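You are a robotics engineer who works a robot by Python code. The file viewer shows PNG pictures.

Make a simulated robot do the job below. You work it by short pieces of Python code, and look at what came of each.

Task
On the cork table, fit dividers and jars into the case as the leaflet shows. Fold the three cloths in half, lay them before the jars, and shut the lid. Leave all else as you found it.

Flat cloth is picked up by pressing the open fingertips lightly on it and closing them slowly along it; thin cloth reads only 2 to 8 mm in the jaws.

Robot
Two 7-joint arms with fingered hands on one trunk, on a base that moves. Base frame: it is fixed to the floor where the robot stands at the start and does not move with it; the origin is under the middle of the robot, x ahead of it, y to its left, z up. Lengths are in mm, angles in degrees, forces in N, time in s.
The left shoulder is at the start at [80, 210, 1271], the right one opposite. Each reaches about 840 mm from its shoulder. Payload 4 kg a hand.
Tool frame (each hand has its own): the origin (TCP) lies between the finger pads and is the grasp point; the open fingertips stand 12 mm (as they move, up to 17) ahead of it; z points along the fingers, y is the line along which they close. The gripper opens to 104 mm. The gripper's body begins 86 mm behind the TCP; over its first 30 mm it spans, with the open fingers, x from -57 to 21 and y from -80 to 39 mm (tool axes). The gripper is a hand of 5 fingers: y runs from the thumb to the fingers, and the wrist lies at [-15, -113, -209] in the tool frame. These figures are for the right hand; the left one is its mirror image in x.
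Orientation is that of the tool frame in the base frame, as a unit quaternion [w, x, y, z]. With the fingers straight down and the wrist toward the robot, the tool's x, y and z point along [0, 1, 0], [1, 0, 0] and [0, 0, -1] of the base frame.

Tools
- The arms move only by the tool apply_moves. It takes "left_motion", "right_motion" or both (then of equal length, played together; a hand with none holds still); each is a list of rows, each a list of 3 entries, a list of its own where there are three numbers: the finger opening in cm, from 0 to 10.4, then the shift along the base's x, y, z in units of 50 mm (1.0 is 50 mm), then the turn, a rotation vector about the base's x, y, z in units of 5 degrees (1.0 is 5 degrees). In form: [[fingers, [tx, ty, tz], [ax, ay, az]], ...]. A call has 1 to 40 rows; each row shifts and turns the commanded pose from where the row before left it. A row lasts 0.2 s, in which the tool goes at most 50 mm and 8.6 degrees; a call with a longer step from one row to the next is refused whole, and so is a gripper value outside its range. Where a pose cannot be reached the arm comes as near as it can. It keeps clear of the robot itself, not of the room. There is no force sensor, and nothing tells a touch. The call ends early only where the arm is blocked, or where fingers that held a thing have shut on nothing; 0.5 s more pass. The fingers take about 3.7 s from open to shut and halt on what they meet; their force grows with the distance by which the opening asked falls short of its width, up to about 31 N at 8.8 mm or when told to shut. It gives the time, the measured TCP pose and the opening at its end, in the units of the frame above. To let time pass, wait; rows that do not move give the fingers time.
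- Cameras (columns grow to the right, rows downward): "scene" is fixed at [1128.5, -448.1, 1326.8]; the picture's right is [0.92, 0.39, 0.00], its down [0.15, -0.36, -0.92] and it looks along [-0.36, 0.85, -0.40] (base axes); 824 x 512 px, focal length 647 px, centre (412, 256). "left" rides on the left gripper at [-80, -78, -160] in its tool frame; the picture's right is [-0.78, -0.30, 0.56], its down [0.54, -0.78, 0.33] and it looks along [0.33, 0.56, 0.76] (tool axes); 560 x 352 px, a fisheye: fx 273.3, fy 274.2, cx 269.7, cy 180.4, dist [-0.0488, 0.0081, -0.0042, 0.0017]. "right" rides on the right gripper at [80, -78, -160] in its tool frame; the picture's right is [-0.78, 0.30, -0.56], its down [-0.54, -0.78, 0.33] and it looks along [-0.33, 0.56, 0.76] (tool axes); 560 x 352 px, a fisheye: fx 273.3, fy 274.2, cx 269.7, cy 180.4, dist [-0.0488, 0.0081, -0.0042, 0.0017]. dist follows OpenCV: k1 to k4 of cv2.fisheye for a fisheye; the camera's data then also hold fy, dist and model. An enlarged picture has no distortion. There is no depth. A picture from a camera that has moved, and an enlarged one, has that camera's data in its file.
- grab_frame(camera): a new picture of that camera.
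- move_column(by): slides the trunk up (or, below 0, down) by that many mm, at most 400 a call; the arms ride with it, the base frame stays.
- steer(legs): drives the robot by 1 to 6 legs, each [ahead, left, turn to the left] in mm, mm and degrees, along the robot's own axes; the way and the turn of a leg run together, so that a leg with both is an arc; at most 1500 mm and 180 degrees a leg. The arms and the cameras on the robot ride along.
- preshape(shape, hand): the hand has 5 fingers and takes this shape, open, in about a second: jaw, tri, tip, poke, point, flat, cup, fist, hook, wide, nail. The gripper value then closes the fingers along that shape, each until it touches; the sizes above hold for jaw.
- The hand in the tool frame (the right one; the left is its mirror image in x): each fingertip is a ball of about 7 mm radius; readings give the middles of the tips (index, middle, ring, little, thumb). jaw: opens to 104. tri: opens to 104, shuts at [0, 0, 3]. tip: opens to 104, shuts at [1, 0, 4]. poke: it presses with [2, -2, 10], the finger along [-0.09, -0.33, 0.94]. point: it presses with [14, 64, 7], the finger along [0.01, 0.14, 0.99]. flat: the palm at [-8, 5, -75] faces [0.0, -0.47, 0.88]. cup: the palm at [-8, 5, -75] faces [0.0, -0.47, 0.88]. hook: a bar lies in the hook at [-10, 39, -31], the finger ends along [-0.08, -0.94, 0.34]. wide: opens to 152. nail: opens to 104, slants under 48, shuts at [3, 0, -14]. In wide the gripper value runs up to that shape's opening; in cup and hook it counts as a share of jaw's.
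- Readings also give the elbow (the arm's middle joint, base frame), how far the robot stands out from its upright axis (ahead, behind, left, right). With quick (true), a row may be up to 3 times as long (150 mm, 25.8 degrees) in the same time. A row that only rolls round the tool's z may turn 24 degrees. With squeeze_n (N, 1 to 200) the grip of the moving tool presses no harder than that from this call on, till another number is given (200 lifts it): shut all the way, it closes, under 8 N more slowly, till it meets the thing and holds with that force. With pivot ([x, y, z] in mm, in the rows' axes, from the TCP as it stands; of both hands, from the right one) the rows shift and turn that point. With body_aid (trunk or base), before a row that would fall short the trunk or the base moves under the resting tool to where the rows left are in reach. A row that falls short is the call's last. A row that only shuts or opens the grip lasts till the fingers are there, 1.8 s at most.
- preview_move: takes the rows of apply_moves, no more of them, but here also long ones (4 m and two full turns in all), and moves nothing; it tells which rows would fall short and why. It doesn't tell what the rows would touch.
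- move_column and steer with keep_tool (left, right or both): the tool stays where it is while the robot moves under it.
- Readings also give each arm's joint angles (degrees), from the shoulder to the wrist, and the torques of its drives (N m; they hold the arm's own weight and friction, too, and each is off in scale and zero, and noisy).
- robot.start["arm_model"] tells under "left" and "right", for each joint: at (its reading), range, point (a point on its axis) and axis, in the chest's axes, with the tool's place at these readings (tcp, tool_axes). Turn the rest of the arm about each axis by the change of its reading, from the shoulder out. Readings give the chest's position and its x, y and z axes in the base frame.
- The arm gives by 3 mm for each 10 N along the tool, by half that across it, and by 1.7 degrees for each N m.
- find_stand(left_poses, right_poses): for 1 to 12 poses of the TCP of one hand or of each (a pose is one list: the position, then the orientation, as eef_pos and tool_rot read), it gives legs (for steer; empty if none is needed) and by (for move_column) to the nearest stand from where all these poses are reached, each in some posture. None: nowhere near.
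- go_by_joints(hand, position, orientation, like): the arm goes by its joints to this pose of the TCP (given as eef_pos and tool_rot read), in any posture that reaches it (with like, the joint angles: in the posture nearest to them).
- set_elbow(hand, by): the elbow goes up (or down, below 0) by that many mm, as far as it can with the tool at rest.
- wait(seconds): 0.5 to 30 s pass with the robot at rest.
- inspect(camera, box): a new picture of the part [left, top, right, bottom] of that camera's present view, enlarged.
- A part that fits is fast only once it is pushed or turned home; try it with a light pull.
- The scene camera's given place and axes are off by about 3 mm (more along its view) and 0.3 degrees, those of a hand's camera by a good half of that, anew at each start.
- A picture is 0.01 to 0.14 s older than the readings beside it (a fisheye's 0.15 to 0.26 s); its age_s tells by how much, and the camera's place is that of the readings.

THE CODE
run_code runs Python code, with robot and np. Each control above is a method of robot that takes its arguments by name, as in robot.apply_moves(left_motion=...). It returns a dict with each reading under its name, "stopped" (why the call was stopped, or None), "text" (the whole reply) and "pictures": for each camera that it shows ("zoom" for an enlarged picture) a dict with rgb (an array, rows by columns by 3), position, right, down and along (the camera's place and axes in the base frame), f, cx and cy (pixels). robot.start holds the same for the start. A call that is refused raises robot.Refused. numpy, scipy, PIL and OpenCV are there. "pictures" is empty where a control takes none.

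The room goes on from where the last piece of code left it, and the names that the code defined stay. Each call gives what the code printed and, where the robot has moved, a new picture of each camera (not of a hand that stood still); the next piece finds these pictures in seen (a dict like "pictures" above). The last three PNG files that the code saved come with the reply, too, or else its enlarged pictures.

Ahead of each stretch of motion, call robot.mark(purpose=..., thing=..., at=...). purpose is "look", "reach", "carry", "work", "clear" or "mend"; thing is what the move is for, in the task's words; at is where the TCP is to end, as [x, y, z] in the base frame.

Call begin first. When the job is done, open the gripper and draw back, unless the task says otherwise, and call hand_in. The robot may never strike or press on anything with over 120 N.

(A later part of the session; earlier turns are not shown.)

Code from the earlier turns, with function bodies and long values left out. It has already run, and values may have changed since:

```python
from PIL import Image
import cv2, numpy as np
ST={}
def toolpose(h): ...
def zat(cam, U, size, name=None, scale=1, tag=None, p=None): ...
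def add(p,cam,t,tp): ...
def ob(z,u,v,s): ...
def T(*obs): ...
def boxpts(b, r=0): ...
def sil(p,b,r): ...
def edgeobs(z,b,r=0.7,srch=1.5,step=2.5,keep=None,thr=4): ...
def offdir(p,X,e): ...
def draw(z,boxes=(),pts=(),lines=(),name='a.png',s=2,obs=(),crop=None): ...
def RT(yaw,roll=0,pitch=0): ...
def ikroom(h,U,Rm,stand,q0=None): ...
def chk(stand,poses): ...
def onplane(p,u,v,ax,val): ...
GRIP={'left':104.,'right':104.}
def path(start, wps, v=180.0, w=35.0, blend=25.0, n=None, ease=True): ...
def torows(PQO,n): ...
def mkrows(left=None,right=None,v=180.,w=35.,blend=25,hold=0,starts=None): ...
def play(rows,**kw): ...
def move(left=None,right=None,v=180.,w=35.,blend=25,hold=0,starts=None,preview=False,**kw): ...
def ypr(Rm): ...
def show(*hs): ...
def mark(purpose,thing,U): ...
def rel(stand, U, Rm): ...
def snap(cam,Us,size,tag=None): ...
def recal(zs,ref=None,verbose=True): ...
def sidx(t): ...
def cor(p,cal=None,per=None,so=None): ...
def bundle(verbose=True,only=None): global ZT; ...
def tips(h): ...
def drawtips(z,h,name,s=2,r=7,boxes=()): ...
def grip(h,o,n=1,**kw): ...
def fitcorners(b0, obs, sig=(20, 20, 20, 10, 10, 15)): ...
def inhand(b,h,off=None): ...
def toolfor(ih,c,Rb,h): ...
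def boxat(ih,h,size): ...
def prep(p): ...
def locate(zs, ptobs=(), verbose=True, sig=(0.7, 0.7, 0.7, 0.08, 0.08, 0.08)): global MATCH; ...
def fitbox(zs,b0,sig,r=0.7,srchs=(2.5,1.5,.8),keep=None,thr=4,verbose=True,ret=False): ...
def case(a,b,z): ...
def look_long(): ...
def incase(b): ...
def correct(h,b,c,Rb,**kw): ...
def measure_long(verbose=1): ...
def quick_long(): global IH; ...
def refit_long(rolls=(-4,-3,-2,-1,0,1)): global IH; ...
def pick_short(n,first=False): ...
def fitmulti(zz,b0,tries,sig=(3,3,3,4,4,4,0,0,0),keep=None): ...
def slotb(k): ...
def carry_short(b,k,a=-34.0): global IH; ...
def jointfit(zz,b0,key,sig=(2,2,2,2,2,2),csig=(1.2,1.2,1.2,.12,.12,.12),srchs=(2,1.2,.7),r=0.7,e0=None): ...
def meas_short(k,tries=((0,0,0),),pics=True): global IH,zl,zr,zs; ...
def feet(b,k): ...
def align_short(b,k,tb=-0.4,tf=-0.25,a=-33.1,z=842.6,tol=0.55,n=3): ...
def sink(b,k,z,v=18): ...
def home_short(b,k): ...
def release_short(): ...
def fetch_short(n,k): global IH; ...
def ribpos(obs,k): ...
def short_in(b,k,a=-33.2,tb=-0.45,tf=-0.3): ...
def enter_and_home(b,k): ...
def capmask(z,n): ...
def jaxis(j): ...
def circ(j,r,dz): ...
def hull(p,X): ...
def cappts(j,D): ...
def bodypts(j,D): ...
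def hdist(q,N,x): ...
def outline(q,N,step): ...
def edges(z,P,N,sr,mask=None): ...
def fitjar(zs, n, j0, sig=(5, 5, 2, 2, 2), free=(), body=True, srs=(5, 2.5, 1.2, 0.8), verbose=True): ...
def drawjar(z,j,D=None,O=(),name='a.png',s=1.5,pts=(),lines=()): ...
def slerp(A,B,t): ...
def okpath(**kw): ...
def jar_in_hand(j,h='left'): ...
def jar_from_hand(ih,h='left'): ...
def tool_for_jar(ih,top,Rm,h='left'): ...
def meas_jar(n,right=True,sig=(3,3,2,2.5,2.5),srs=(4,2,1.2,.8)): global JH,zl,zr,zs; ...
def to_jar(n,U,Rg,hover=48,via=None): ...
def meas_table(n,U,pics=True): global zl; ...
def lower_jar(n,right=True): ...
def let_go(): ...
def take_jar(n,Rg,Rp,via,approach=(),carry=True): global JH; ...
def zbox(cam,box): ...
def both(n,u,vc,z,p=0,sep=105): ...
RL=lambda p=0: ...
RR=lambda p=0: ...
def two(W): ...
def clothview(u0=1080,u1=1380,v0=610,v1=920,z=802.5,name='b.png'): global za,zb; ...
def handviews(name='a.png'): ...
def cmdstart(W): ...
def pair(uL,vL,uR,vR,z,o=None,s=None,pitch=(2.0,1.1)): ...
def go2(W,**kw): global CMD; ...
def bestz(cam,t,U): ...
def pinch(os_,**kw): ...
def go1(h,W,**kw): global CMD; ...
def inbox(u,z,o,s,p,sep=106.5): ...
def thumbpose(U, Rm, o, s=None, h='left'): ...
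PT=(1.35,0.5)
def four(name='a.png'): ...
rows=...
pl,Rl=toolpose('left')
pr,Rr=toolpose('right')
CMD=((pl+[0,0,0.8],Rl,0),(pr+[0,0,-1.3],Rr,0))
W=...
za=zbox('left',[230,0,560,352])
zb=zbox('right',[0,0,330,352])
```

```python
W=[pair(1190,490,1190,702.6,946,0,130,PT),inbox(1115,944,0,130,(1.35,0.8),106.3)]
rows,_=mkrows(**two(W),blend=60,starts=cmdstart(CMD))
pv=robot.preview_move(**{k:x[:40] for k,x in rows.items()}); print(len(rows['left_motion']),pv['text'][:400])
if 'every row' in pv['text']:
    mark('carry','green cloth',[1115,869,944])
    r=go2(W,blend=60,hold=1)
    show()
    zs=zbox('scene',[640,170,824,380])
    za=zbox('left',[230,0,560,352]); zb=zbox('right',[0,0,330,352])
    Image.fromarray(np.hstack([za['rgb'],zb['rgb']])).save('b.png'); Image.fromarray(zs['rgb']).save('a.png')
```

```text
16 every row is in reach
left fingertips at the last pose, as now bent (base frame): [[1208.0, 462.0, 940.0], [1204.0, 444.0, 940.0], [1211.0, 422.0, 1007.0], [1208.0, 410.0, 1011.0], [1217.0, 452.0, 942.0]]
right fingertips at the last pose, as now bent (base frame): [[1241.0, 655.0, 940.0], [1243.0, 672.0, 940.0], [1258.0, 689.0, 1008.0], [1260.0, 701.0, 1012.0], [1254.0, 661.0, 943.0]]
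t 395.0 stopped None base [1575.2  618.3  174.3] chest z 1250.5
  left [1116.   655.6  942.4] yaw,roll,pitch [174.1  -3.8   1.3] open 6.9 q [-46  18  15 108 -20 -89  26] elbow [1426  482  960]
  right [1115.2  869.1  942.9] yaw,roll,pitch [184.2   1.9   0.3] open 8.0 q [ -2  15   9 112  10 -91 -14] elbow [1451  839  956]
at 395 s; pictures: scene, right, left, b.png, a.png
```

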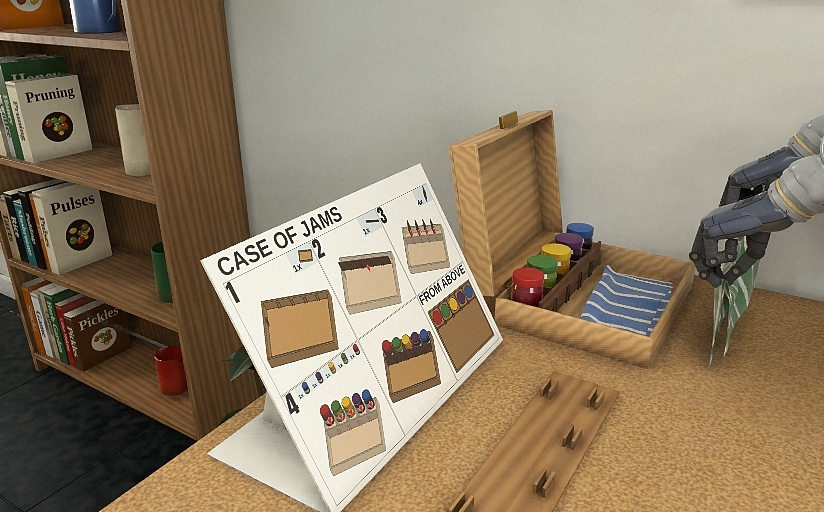

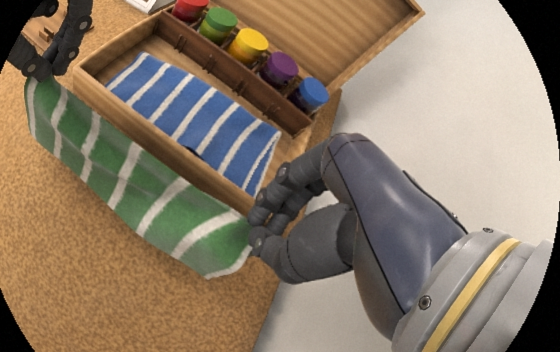

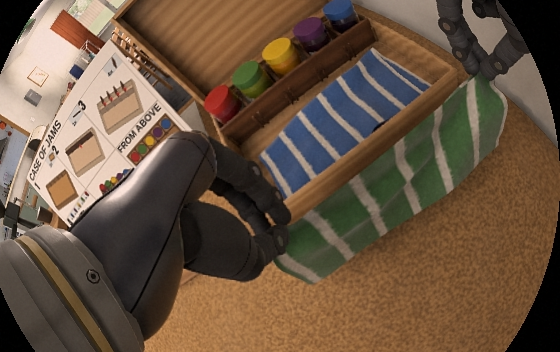

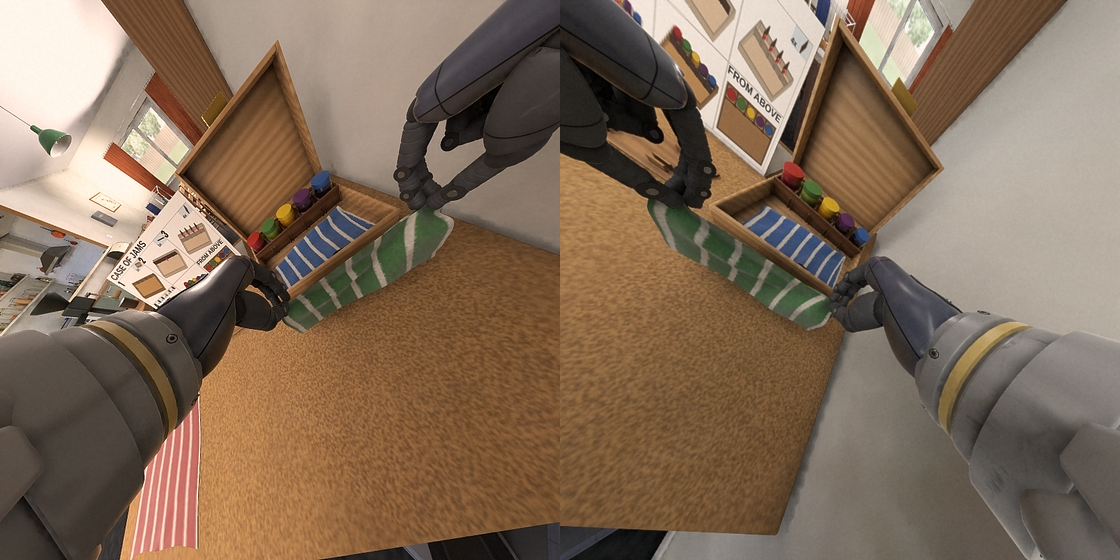

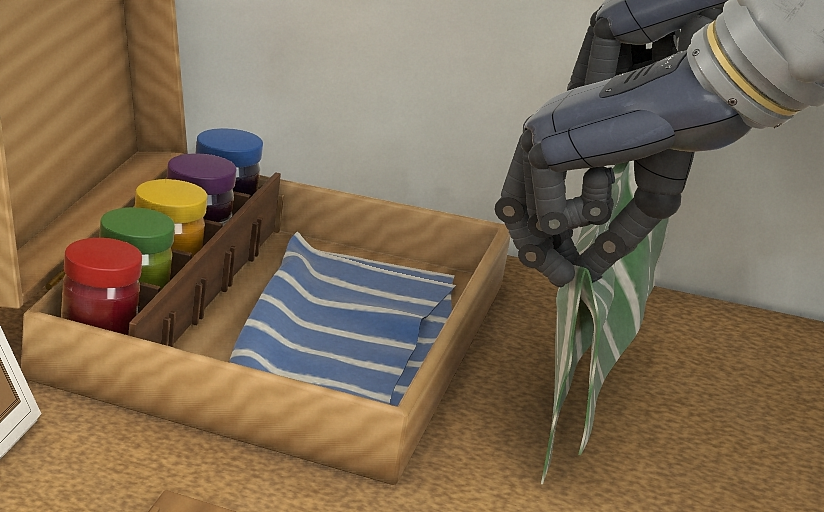

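```python
def onv(z,px,v):
    z=cor(z); c=z['position']; d=z['along']+z['right']*(px[0]-z['cx'])/z['f']+z['down']*(px[1]-z['cy'])/z['f']
    return c+d*(v-c[1])/d[1]
for n,px,v in [('apex',(582,268),637),('far corner',(543,486),637),('near corner',(582,455),637),('tip',(548,280),648),('dip',(520,262),648),('pip',(497,212),655),('pip2',(503,170),665),('mcp',(525,125),665),('thumb ip',(628,250),655),('thumb mcp',(682,205),655)]:
    print(n,onv(zs,px,v).round(1))
print(toolpose('left')[0])
clothview(850,1070,590,930,812,'b.png')
```

```text
apex [1117.8  637.   949.1]
far corner [1121.1  637.   809.4]
near corner [1137.5  637.   836. ]
tip [1101.3  648.   932.9]
dip [1085.3  648.   940.1]
pip [1067.8  655.   964.3]
pip2 [1065.6  665.   986.1]
mcp [1072.7  665.  1014.7]
thumb ip [1136.9  655.   957.5]
thumb mcp [1157.4  655.   989.1]
[1116.02  655.55  942.4 ]
at 395 s; pictures: b.png
```

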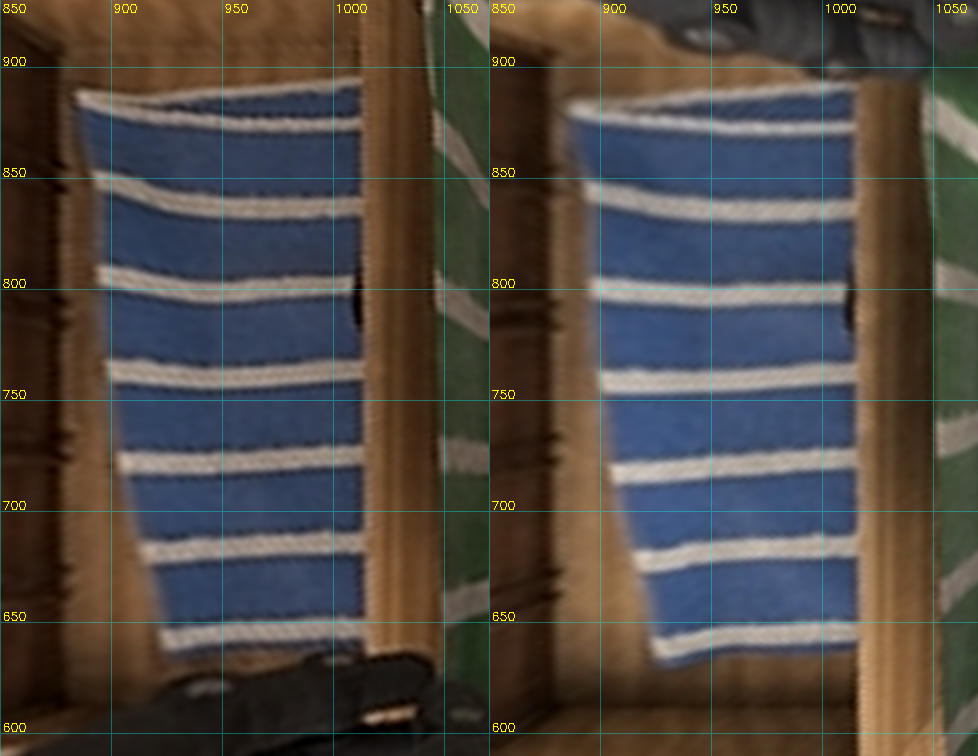

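```python
q1=zat('left',[1130,640,850],200); q2=zat('right',[1130,640,860],200); q3=zat('left',[1130,885,860],200); q4=zat('right',[1130,885,850],200)
for q in (q1,q2,q3,q4): print(q['id'],q['rgb'].shape)
Image.fromarray(np.vstack([np.hstack([q1['rgb'],q2['rgb']]),np.hstack([q3['rgb'],q4['rgb']])])).save('a.png')
q5=zbox('scene',[690,255,780,375]); Image.fromarray(q5['rgb']).save('b.png'); print(q5['rgb'].shape)
```

```text
469 (560, 560, 3)
470 (560, 560, 3)
471 (560, 560, 3)
472 (560, 560, 3)
(512, 824, 3)
at 395 s; pictures: a.png, b.png
```

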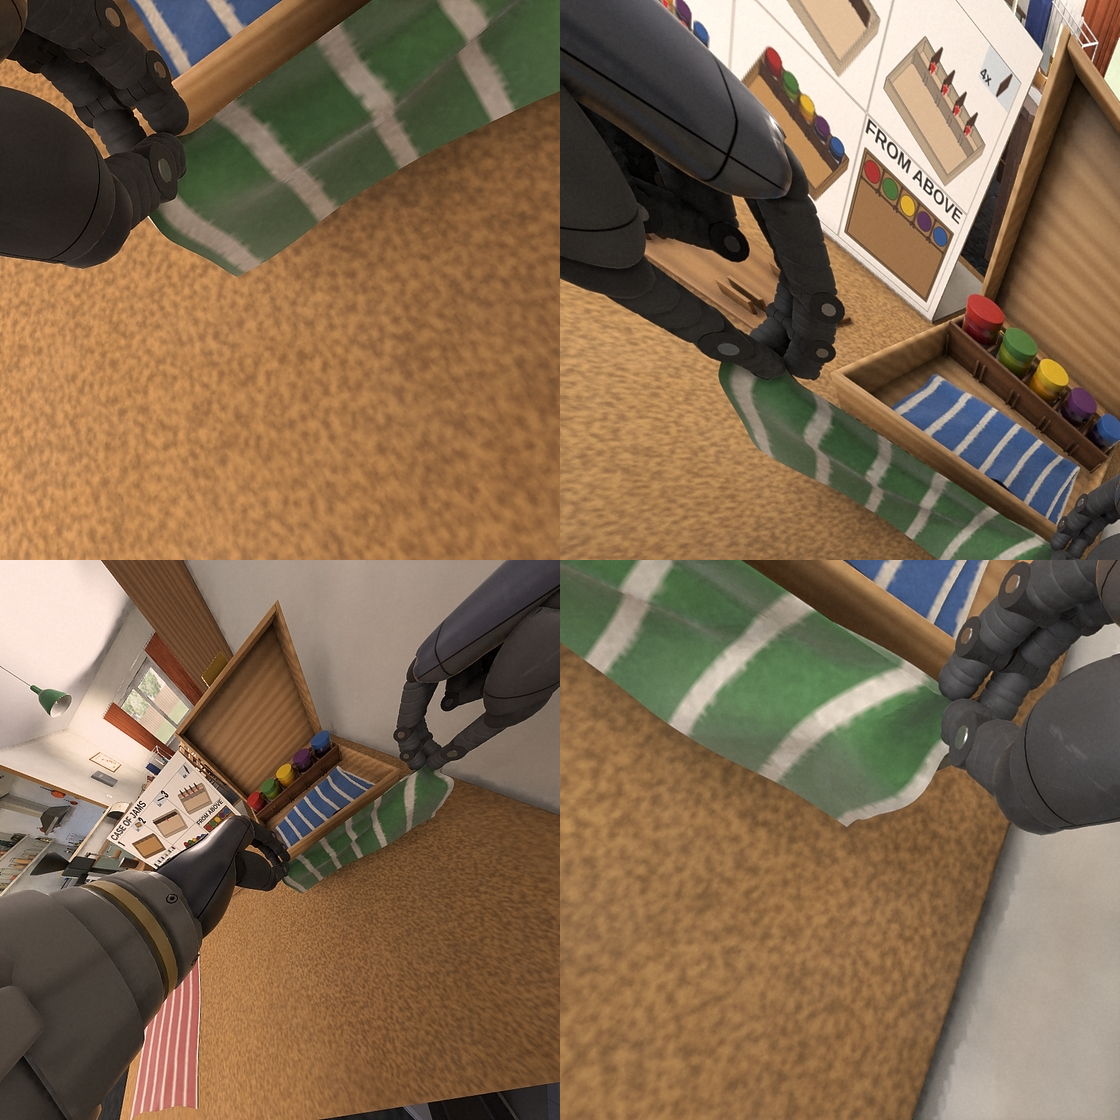

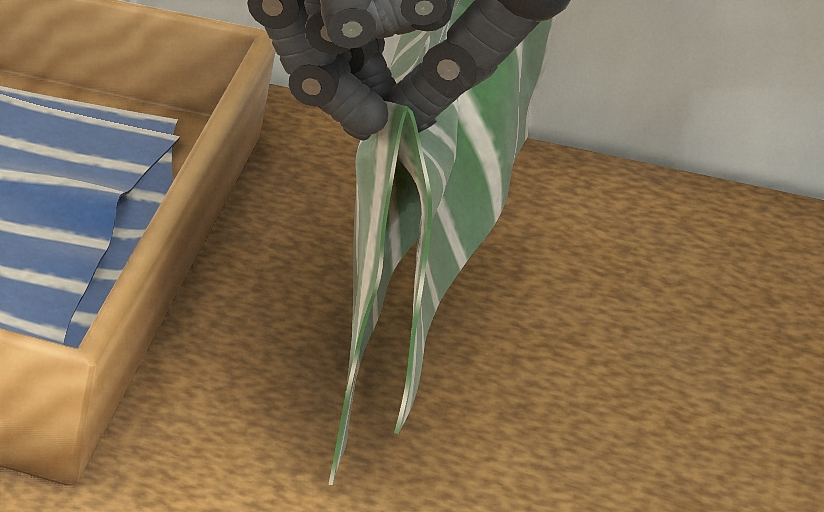

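```python
print('near-left',T((469,243,275),(470,202,451),(q5['id'],397,433)))
print('near-left hands',T((469,243,275),(470,202,451)))
print('near-right',T((471,415,266),(472,287,266)))
for v in (625,635,645,655): print(v,'far',onv(q5,(331,485),v).round(1),'near',onv(q5,(397,433),v).round(1),'apex',onv(q5,(406,108),v).round(1))
```

```text
near-left (array([1137.33,  630.8 ,  839.34]), [0.6, 0.5, 0.5])
near-left hands (array([1138.34,  632.31,  842.54]), [0.1, 0.1])
near-right (array([1116.39,  913.34,  721.24]), [3.2, 3.2])
625 far [1121.5  625.   817.3] near [1137.2  625.   842.5] apex [1120.4  625.   954. ]
635 far [1120.7  635.   811.5] near [1136.6  635.   837. ] apex [1119.6  635.   949.8]
645 far [1120.   645.   805.6] near [1136.   645.   831.4] apex [1118.8  645.   945.5]
655 far [1119.2  655.   799.8] near [1135.4  655.   825.9] apex [1118.   655.   941.2]
at 395 s; pictures: none, as the robot has not moved
```

```python
S=106.3
W=[inbox(1040,940,0,90,2,S),inbox(990,914,0,70,7,S),inbox(950,880,0,55,13,S),inbox(924,857,0,40,18,S),inbox(909.5,847,0,30,22,S)]
rows,_=mkrows(**two(W),blend=15,starts=cmdstart(CMD))
pv=robot.preview_move(**{k:x[:40] for k,x in rows.items()}); print(len(rows['left_motion']),pv['text'][:100])
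if 'every row' in pv['text']:
    mark('carry','green cloth',[909,868,847])
    r=go2(W,blend=15)
    show()
    zs=zbox('scene',[540,200,740,360]); Image.fromarray(zs['rgb']).save('a.png')
    clothview(850,1070,590,930,818,'b.png')
```

```text
22 every row is in reach
left fingertips at the last pose, as now bent (base frame): [[1005.0, 496.0, 8
t 399.9 stopped None base [1575.2  618.3  174.3] chest z 1250.5
  left [911.4 653.9 845.1] yaw,roll,pitch [173.9  -4.4  22. ] open 6.9 q [-31  28  17  63 -26 -32  26] elbow [1373  498  976]
  right [910.6 867.9 845.1] yaw,roll,pitch [183.9   1.9  21.9] open 8.0 q [ -2  28   8  63  22 -35 -28] elbow [1389  844  976]
at 400 s; pictures: scene, right, left, a.png, b.png
```

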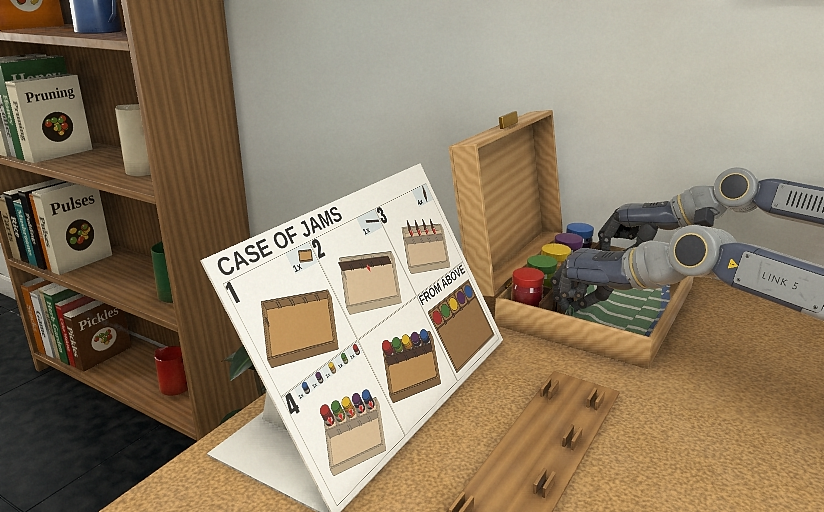

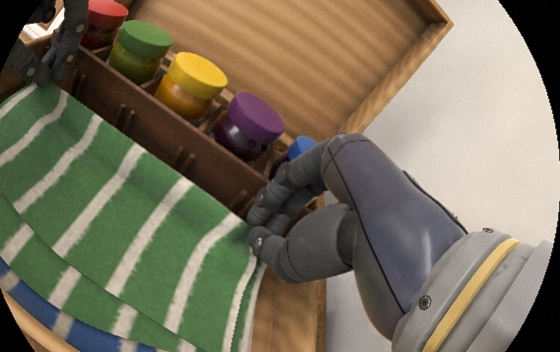

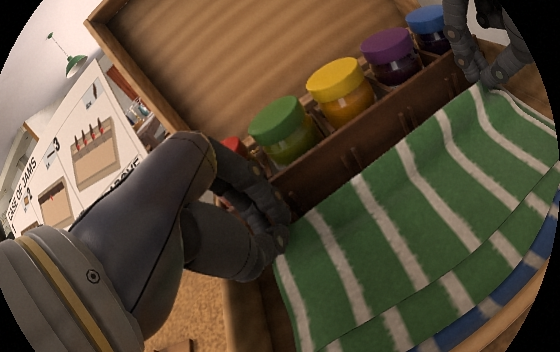

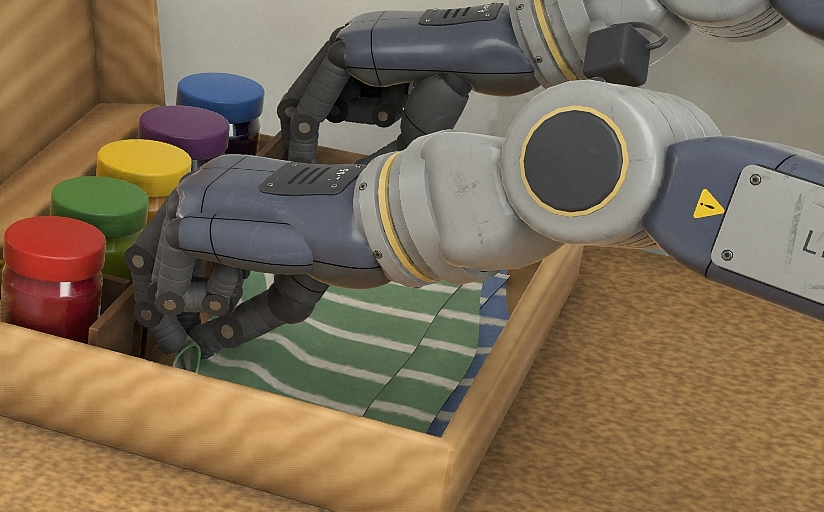

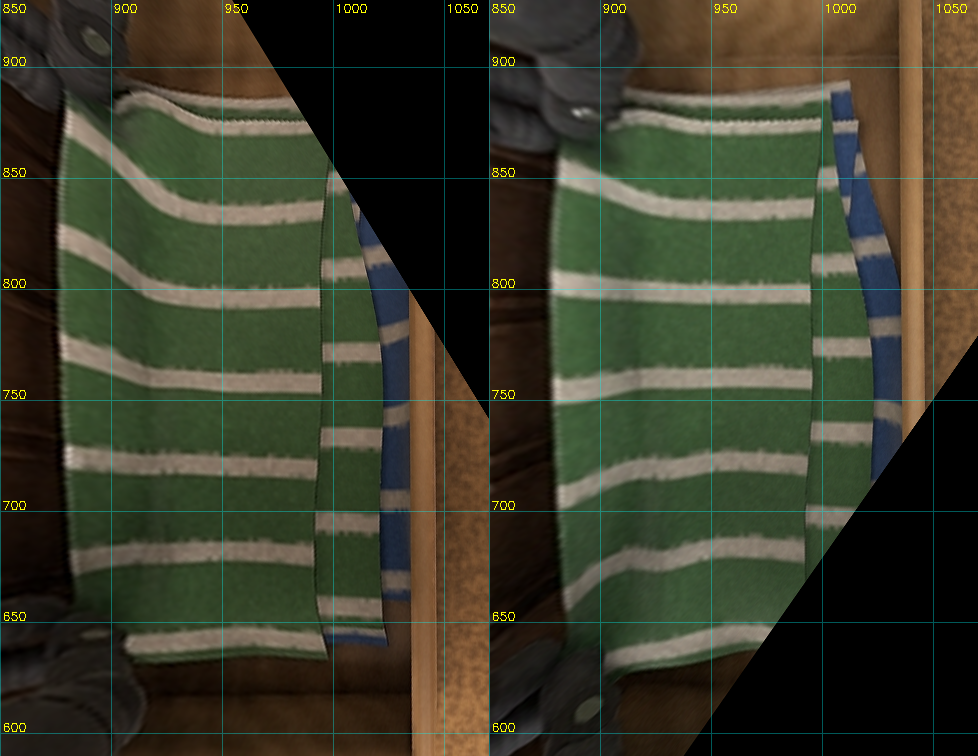

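```python
z2=zbox('scene',[565,280,675,345]); Image.fromarray(z2['rgb']).save('a.png')
for v,pts in ((643,[(205,355),(240,368),(270,392),(300,403),(360,412)]),(681,[(275,338),(300,358),(330,372),(385,381)]),(720,[(305,320),(330,335),(410,350)])):
    print(v,[tuple(onv(zs,p,v)[[0,2]].round()) for p in pts])
print(cor(za)['position'],cor(zb)['position'])
z3=zat('right',[930,650,830],150); z4=zat('left',[930,880,830],150)
Image.fromarray(np.hstack([z3['rgb'],z4['rgb']])).save('b.png')
```

```text
643 [(np.float64(920.0), np.float64(843.0)), (np.float64(938.0), np.float64(841.0)), (np.float64(953.0), np.float64(832.0)), (np.float64(968.0), np.float64(830.0)), (np.float64(996.0), np.float64(834.0))]
681 [(np.float64(943.0), np.float64(841.0)), (np.float64(956.0), np.float64(834.0)), (np.float64(971.0), np.float64(831.0)), (np.float64(998.0), np.float64(833.0))]
720 [(np.float64(946.0), np.float64(835.0)), (np.float64(960.0), np.float64(830.0)), (np.float64(999.0), np.float64(833.0))]
[1049.62  707.47  968.3 ] [1046.21  801.53  968.23]
at 400 s; pictures: a.png, b.png
```

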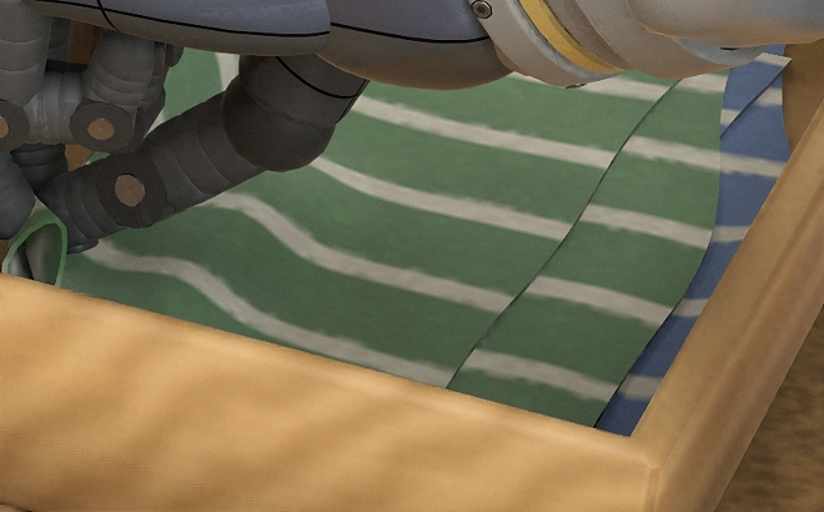

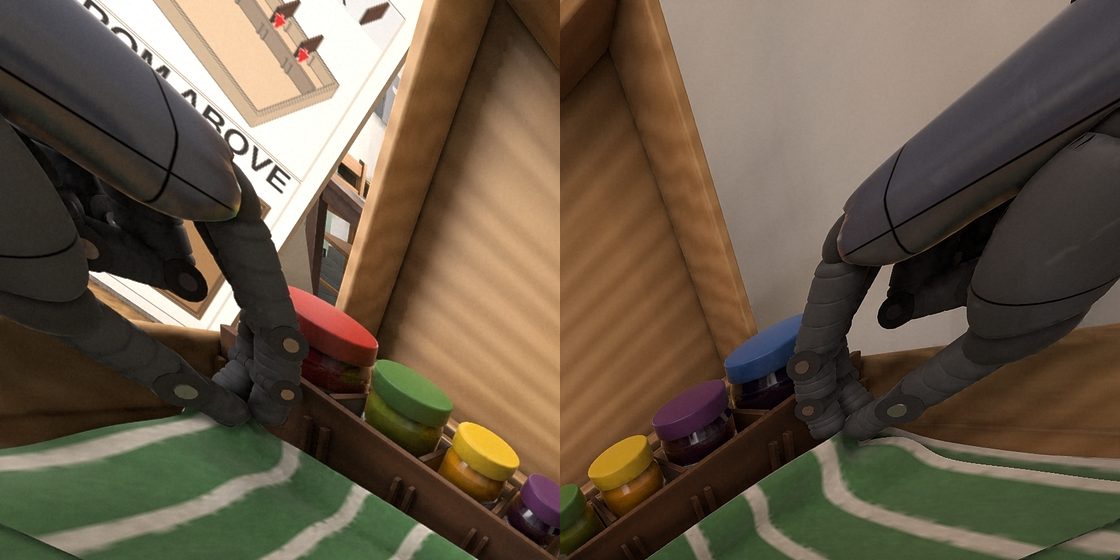

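```python
mark('work','green cloth',[932,655,840])
W=[inbox(920,843,0,22,19,S),inbox(931,840,0,22,15,S)]
r=go1('left',W,blend=8)
show('left')
zs=zbox('scene',[540,200,740,360]); Image.fromarray(zs['rgb']).save('a.png')
clothview(850,1070,590,930,817,'b.png')
```

```text
t 401.4 stopped None base [1575.2  618.3  174.3] chest z 1250.5
  left [932.6 654.2 839.1] yaw,roll,pitch [173.8  -4.   15.1] open 6.9 q [-31  28  17  66 -22 -42  22] elbow [1373  499  977]
at 401 s; pictures: scene, left, a.png, b.png
```

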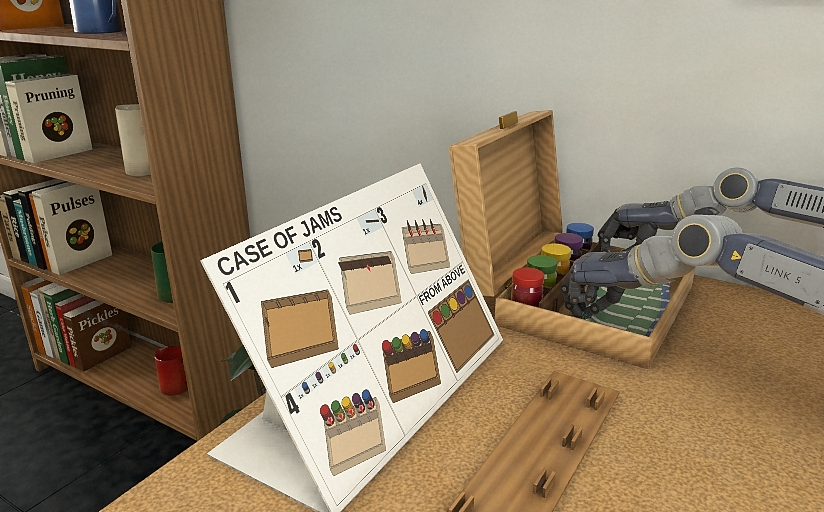

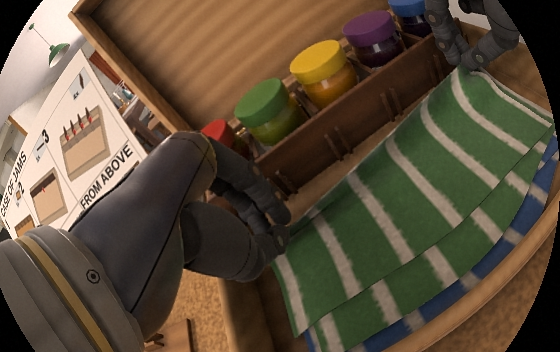

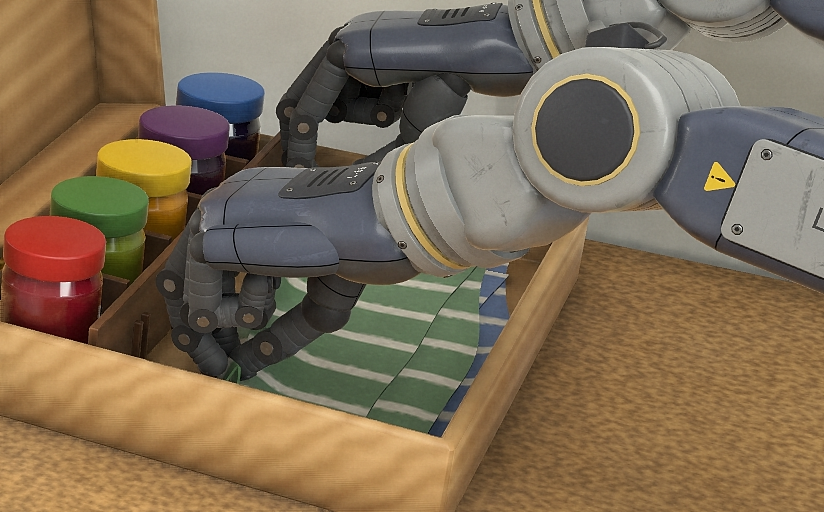

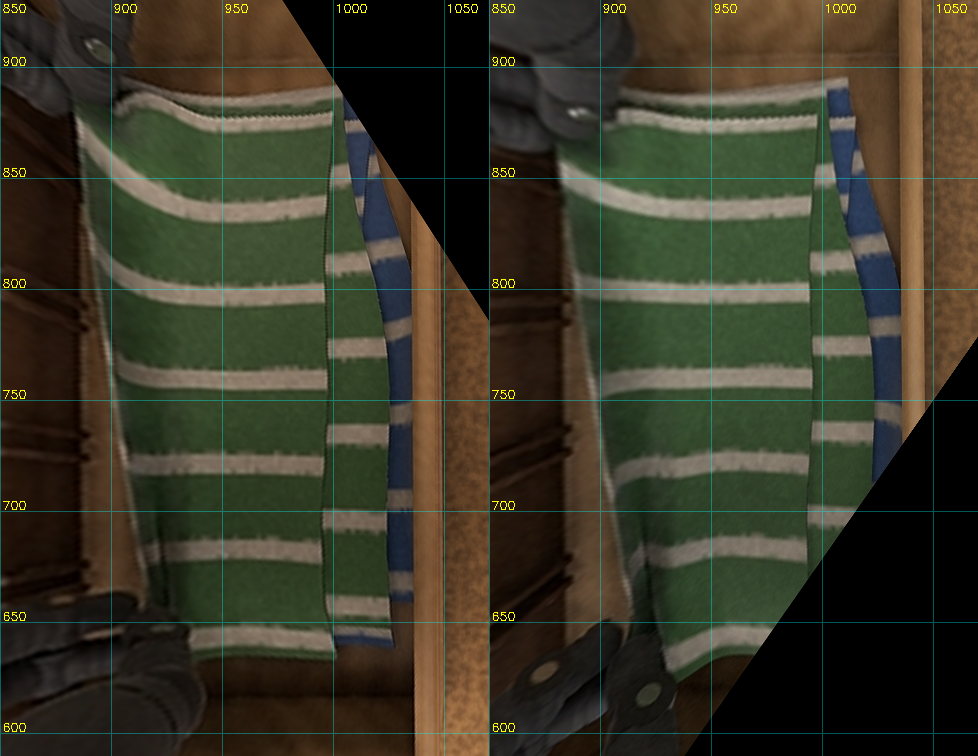

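```python
mark('clear','green cloth',[918,868,880])
L1=inbox(933,842,22,7,15,S)[0]; R1=inbox(915,849,22,7,22,S)[1]
L2=inbox(936,862,36,45,15,S)[0]; R2=inbox(922,880,30,60,20,S)[1]
r=go2([(L1,R1),(L2,R2)],blend=3)
show()
zs=zbox('scene',[540,200,740,360]); Image.fromarray(zs['rgb']).save('a.png')
clothview(850,1070,590,930,817,'b.png')
print(np.round(tips('left'),1))
```

```text
t 403.2 stopped None base [1575.2  618.3  174.3] chest z 1250.5
  left [937.7 653.7 860. ] yaw,roll,pitch [173.8  -4.   15. ] open 35.1 q [-32  28  16  70 -20 -46  21] elbow [1375  499  976]
  right [923.4 867.9 878.5] yaw,roll,pitch [183.9   2.   19.7] open 29.4 q [ -2  28   8  71  17 -44 -22] elbow [1390  842  975]
[[913.7 665.2 863. ]
 [912.2 647.4 862. ]
 [955.6 623.8 909.6]
 [956.1 611.  915.4]
 [960.8 651.2 850.5]]
at 403 s; pictures: scene, right, left, a.png, b.png
```

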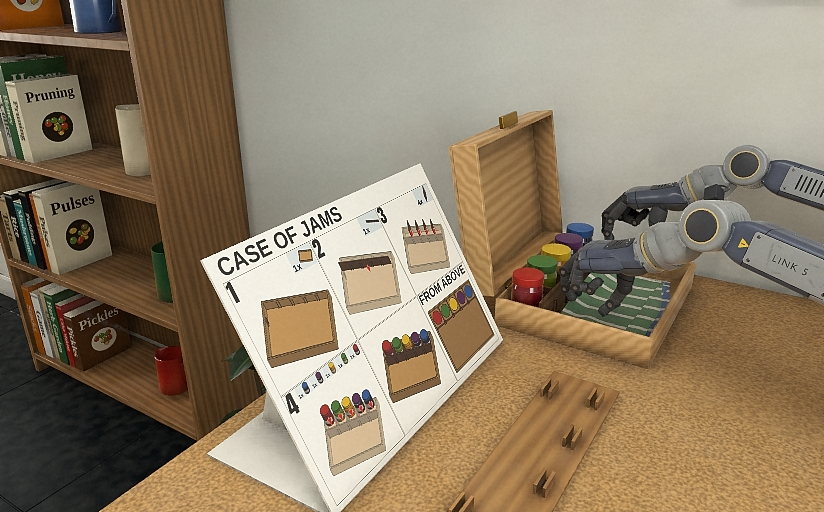

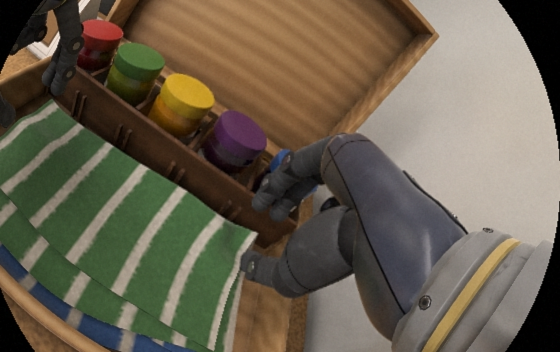

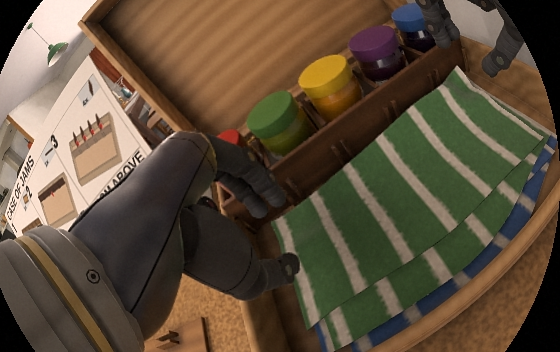

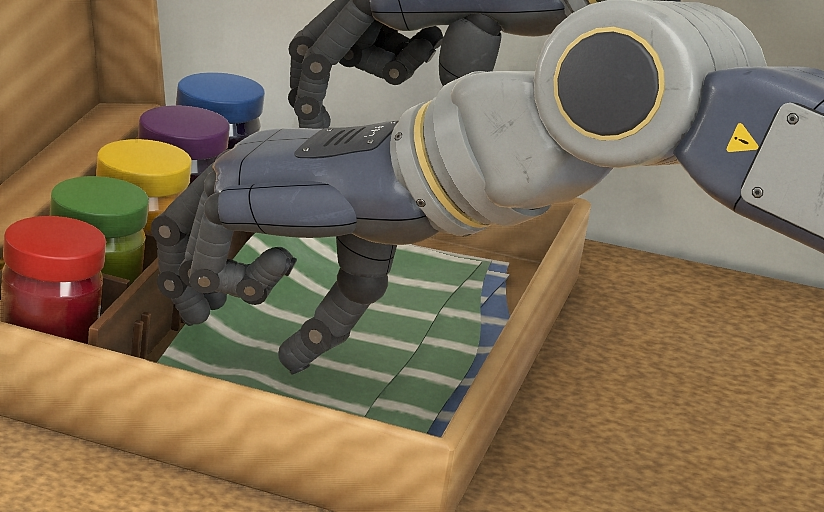

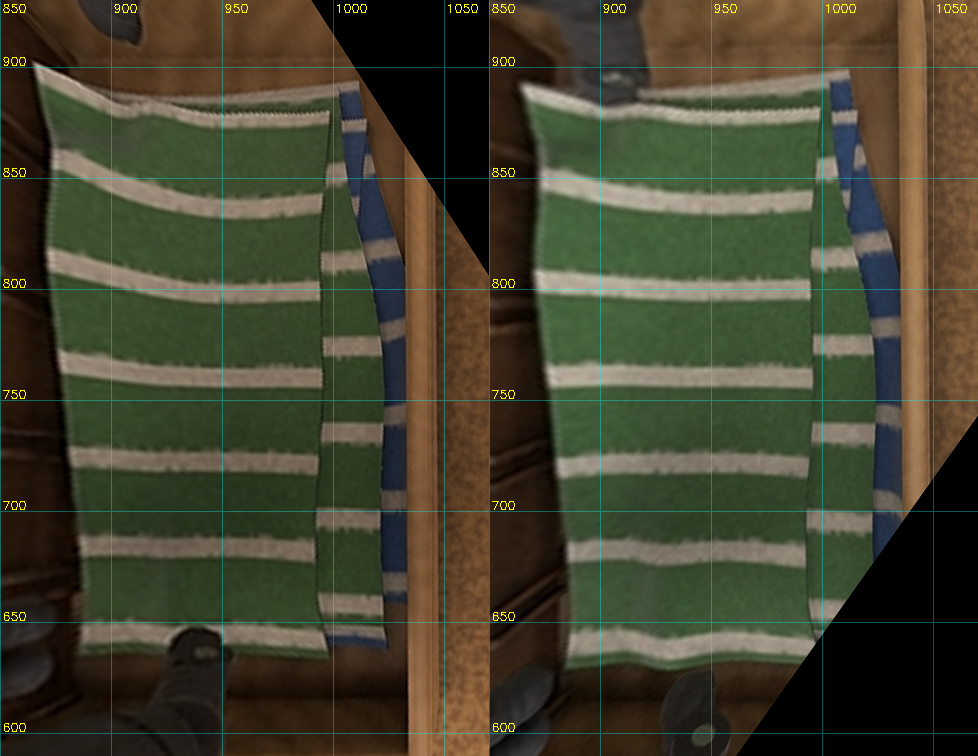

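```python
mark('work','green cloth',[940,680,835])
Rt=RL(14)
Lw=[thumbpose([950,676,836],Rt,36,50),thumbpose([948,678,825.0],Rt,36,18)]
Rw=[inbox(935,915,42,60,15,S+8)[1]]
rows,op=mkrows(Lw,Rw,blend=5,starts=cmdstart(CMD))
pv=robot.preview_move(**rows); print(pv['text'][:100])
r=move(left=Lw,right=Rw,blend=5,starts=cmdstart(CMD)); CMD=(Lw[-1],Rw[-1])
show(); print(np.round(tips('left'),1)[[0,1,4]], Lw[-1][0], ST['left_joint torques'])
zs=zbox('scene',[540,200,740,360]); Image.fromarray(zs['rgb']).save('a.png')
z1=zat('left',[950,678,820],90); z2=zat('right',[950,678,820],110)
Image.fromarray(np.hstack([z1['rgb'],z2['rgb']])).save('b.png')
```

```text
every row is in reach
left fingertips at the last pose, as now bent (base frame): [[1007.0, 525.0, 8
t 404.9 stopped None base [1575.2  618.3  174.3] chest z 1250.5
  left [923.6 679.5 832.7] yaw,roll,pitch [173.7  -3.8  14. ] open 35.1 q [-32  32  16  59 -25 -41  26] elbow [1357  514  987]
  right [935.3 875.9 913.9] yaw,roll,pitch [183.8   2.2  14.9] open 41.2 q [ -1  31   8  76  13 -57 -19] elbow [1374  845  982]
[[899.5 691.1 835.3]
 [898.1 673.2 834.3]
 [946.9 677.  823.7]] [924.27 679.99 834.05] [0.36, 9.44, -0.87, 8.6, -0.38, 1.33, 0.1]
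at 405 s; pictures: scene, right, left, a.png, b.png
```

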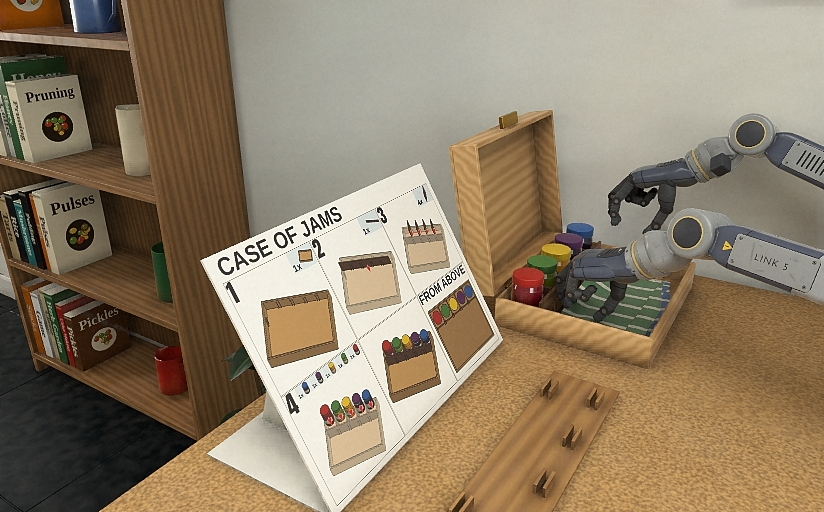

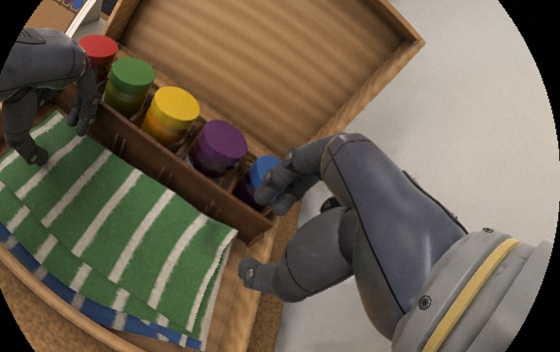

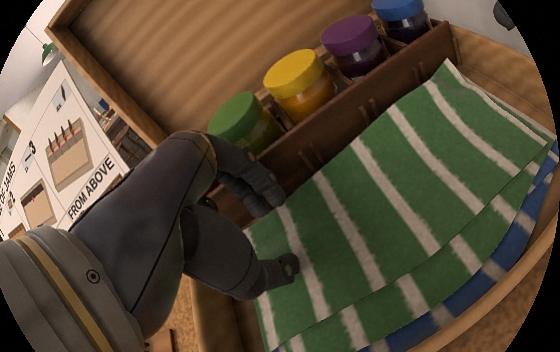

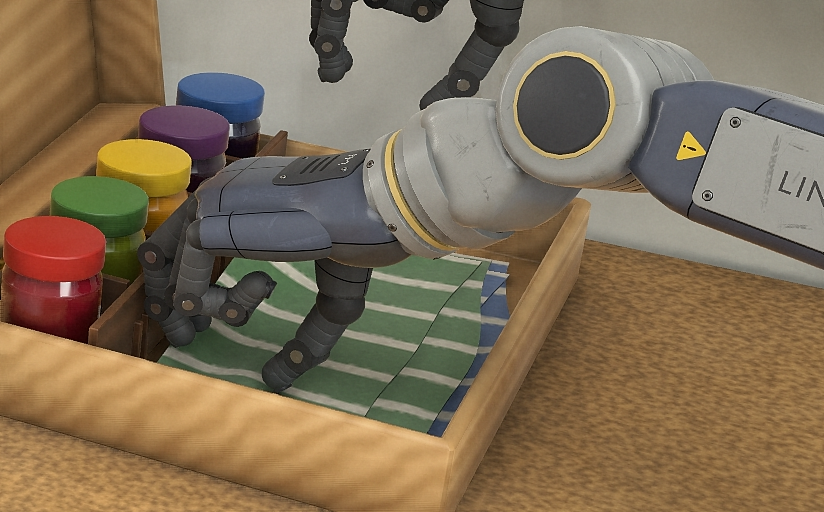

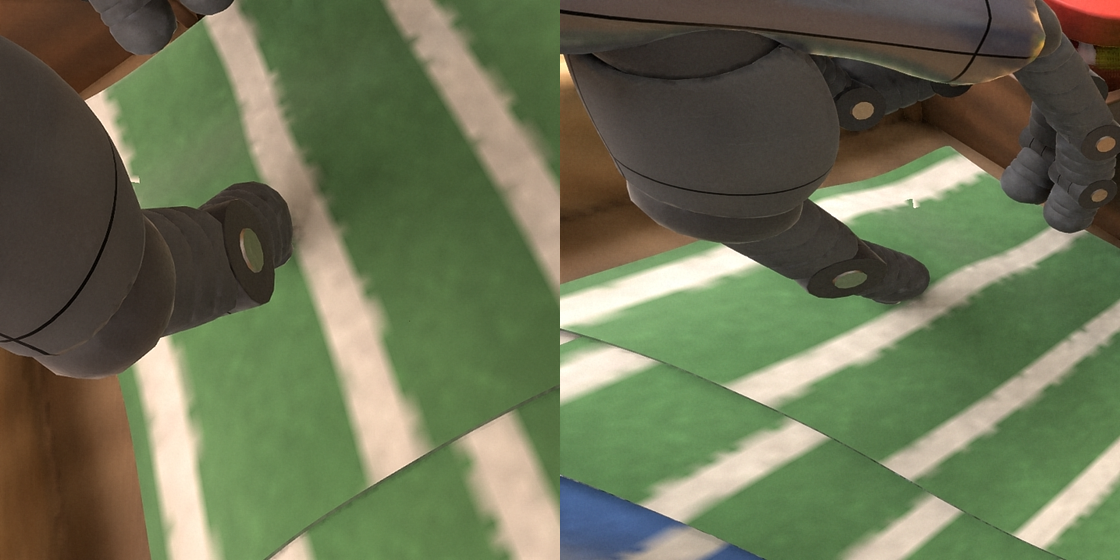

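```python
Lw=[thumbpose([949,678,823.4],Rt,36,12),thumbpose([960,679.5,823.4],Rt,36,18)]
r=move(left=Lw,blend=2,starts={'left':CMD[0][:2]}); CMD=(Lw[-1],CMD[1])
show('left'); print(np.round(tips('left'),1)[[0,1,4]], Lw[-1][0], ST['left_joint torques'])
zs=zbox('scene',[540,200,740,360]); Image.fromarray(zs['rgb']).save('a.png')
clothview(850,1070,590,930,817,'b.png')
```

```text
t 406.0 stopped None base [1575.2  618.3  174.3] chest z 1250.5
  left [935.9 681.1 831.1] yaw,roll,pitch [173.9  -3.9  14.1] open 35.3 q [-34  30  16  61 -26 -42  28] elbow [1367  509  982]
[[911.7 692.5 833.7]
 [910.3 674.7 832.8]
 [959.1 678.6 822. ]] [936.27 681.49 832.45] [0.15, 8.86, -0.95, 8.59, -0.41, 1.14, 0.08]
at 406 s; pictures: scene, left, a.png, b.png
```

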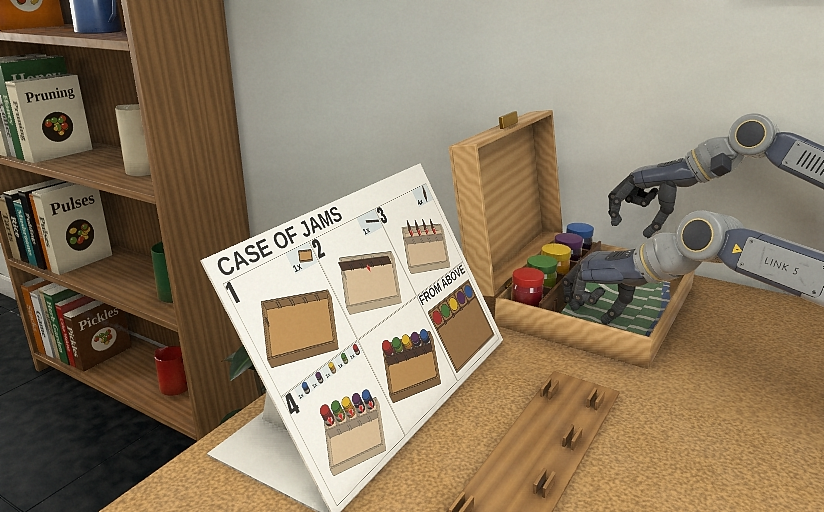

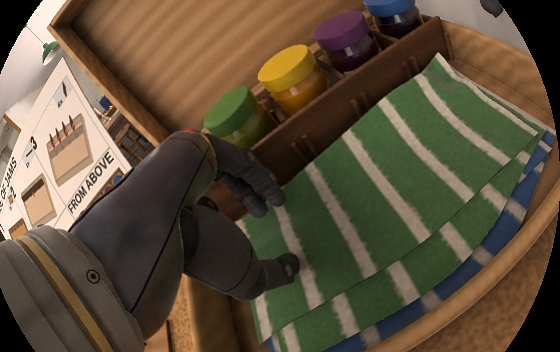

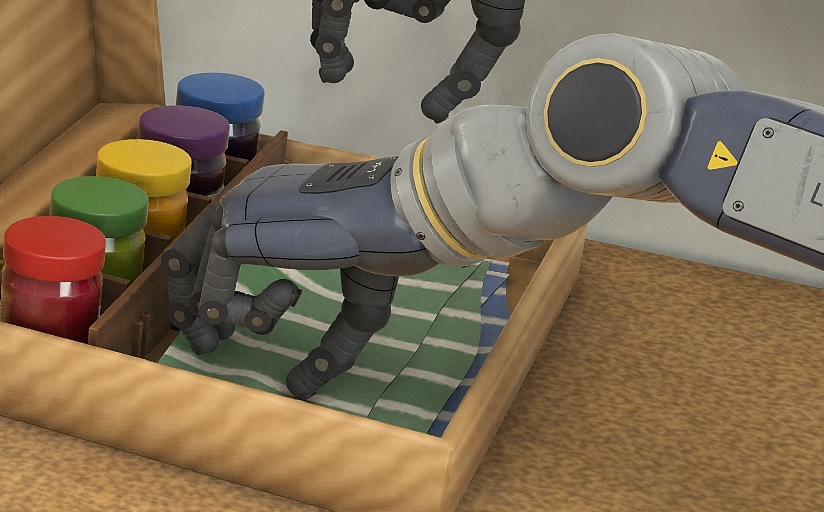

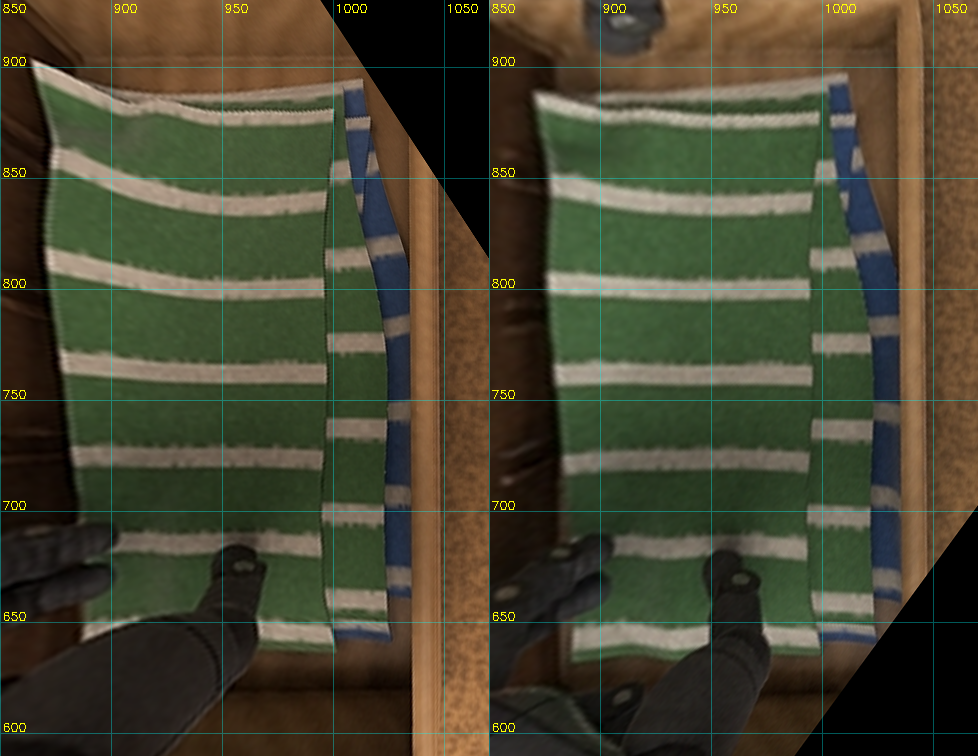

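```python
Lw=[thumbpose([960,679.5,820.2],Rt,36,12),thumbpose([970,681,820.2],Rt,36,16)]
r=move(left=Lw,blend=1,starts={'left':CMD[0][:2]}); CMD=(Lw[-1],CMD[1])
show('left'); print(np.round(tips('left'),1)[[0,1,4]], Lw[-1][0], ST['left_joint torques'])
zs=zbox('scene',[540,200,740,360]); Image.fromarray(zs['rgb']).save('a.png')
clothview(850,1070,590,930,817,'b.png')
```

```text
t 407.5 stopped None base [1575.2  618.3  174.3] chest z 1250.6
  left [945.9 682.3 829. ] yaw,roll,pitch [173.8  -3.8  14.1] open 34.6 q [-35  29  16  63 -26 -42  29] elbow [1375  506  978]
[[921.8 693.9 831.6]
 [920.3 676.  830.7]
 [968.7 681.  820.8]] [946.27 682.99 829.25] [-0.24, 7.09, -0.87, 6.66, 0.12, 0.26, -0.01]
at 407 s; pictures: scene, left, a.png, b.png
```

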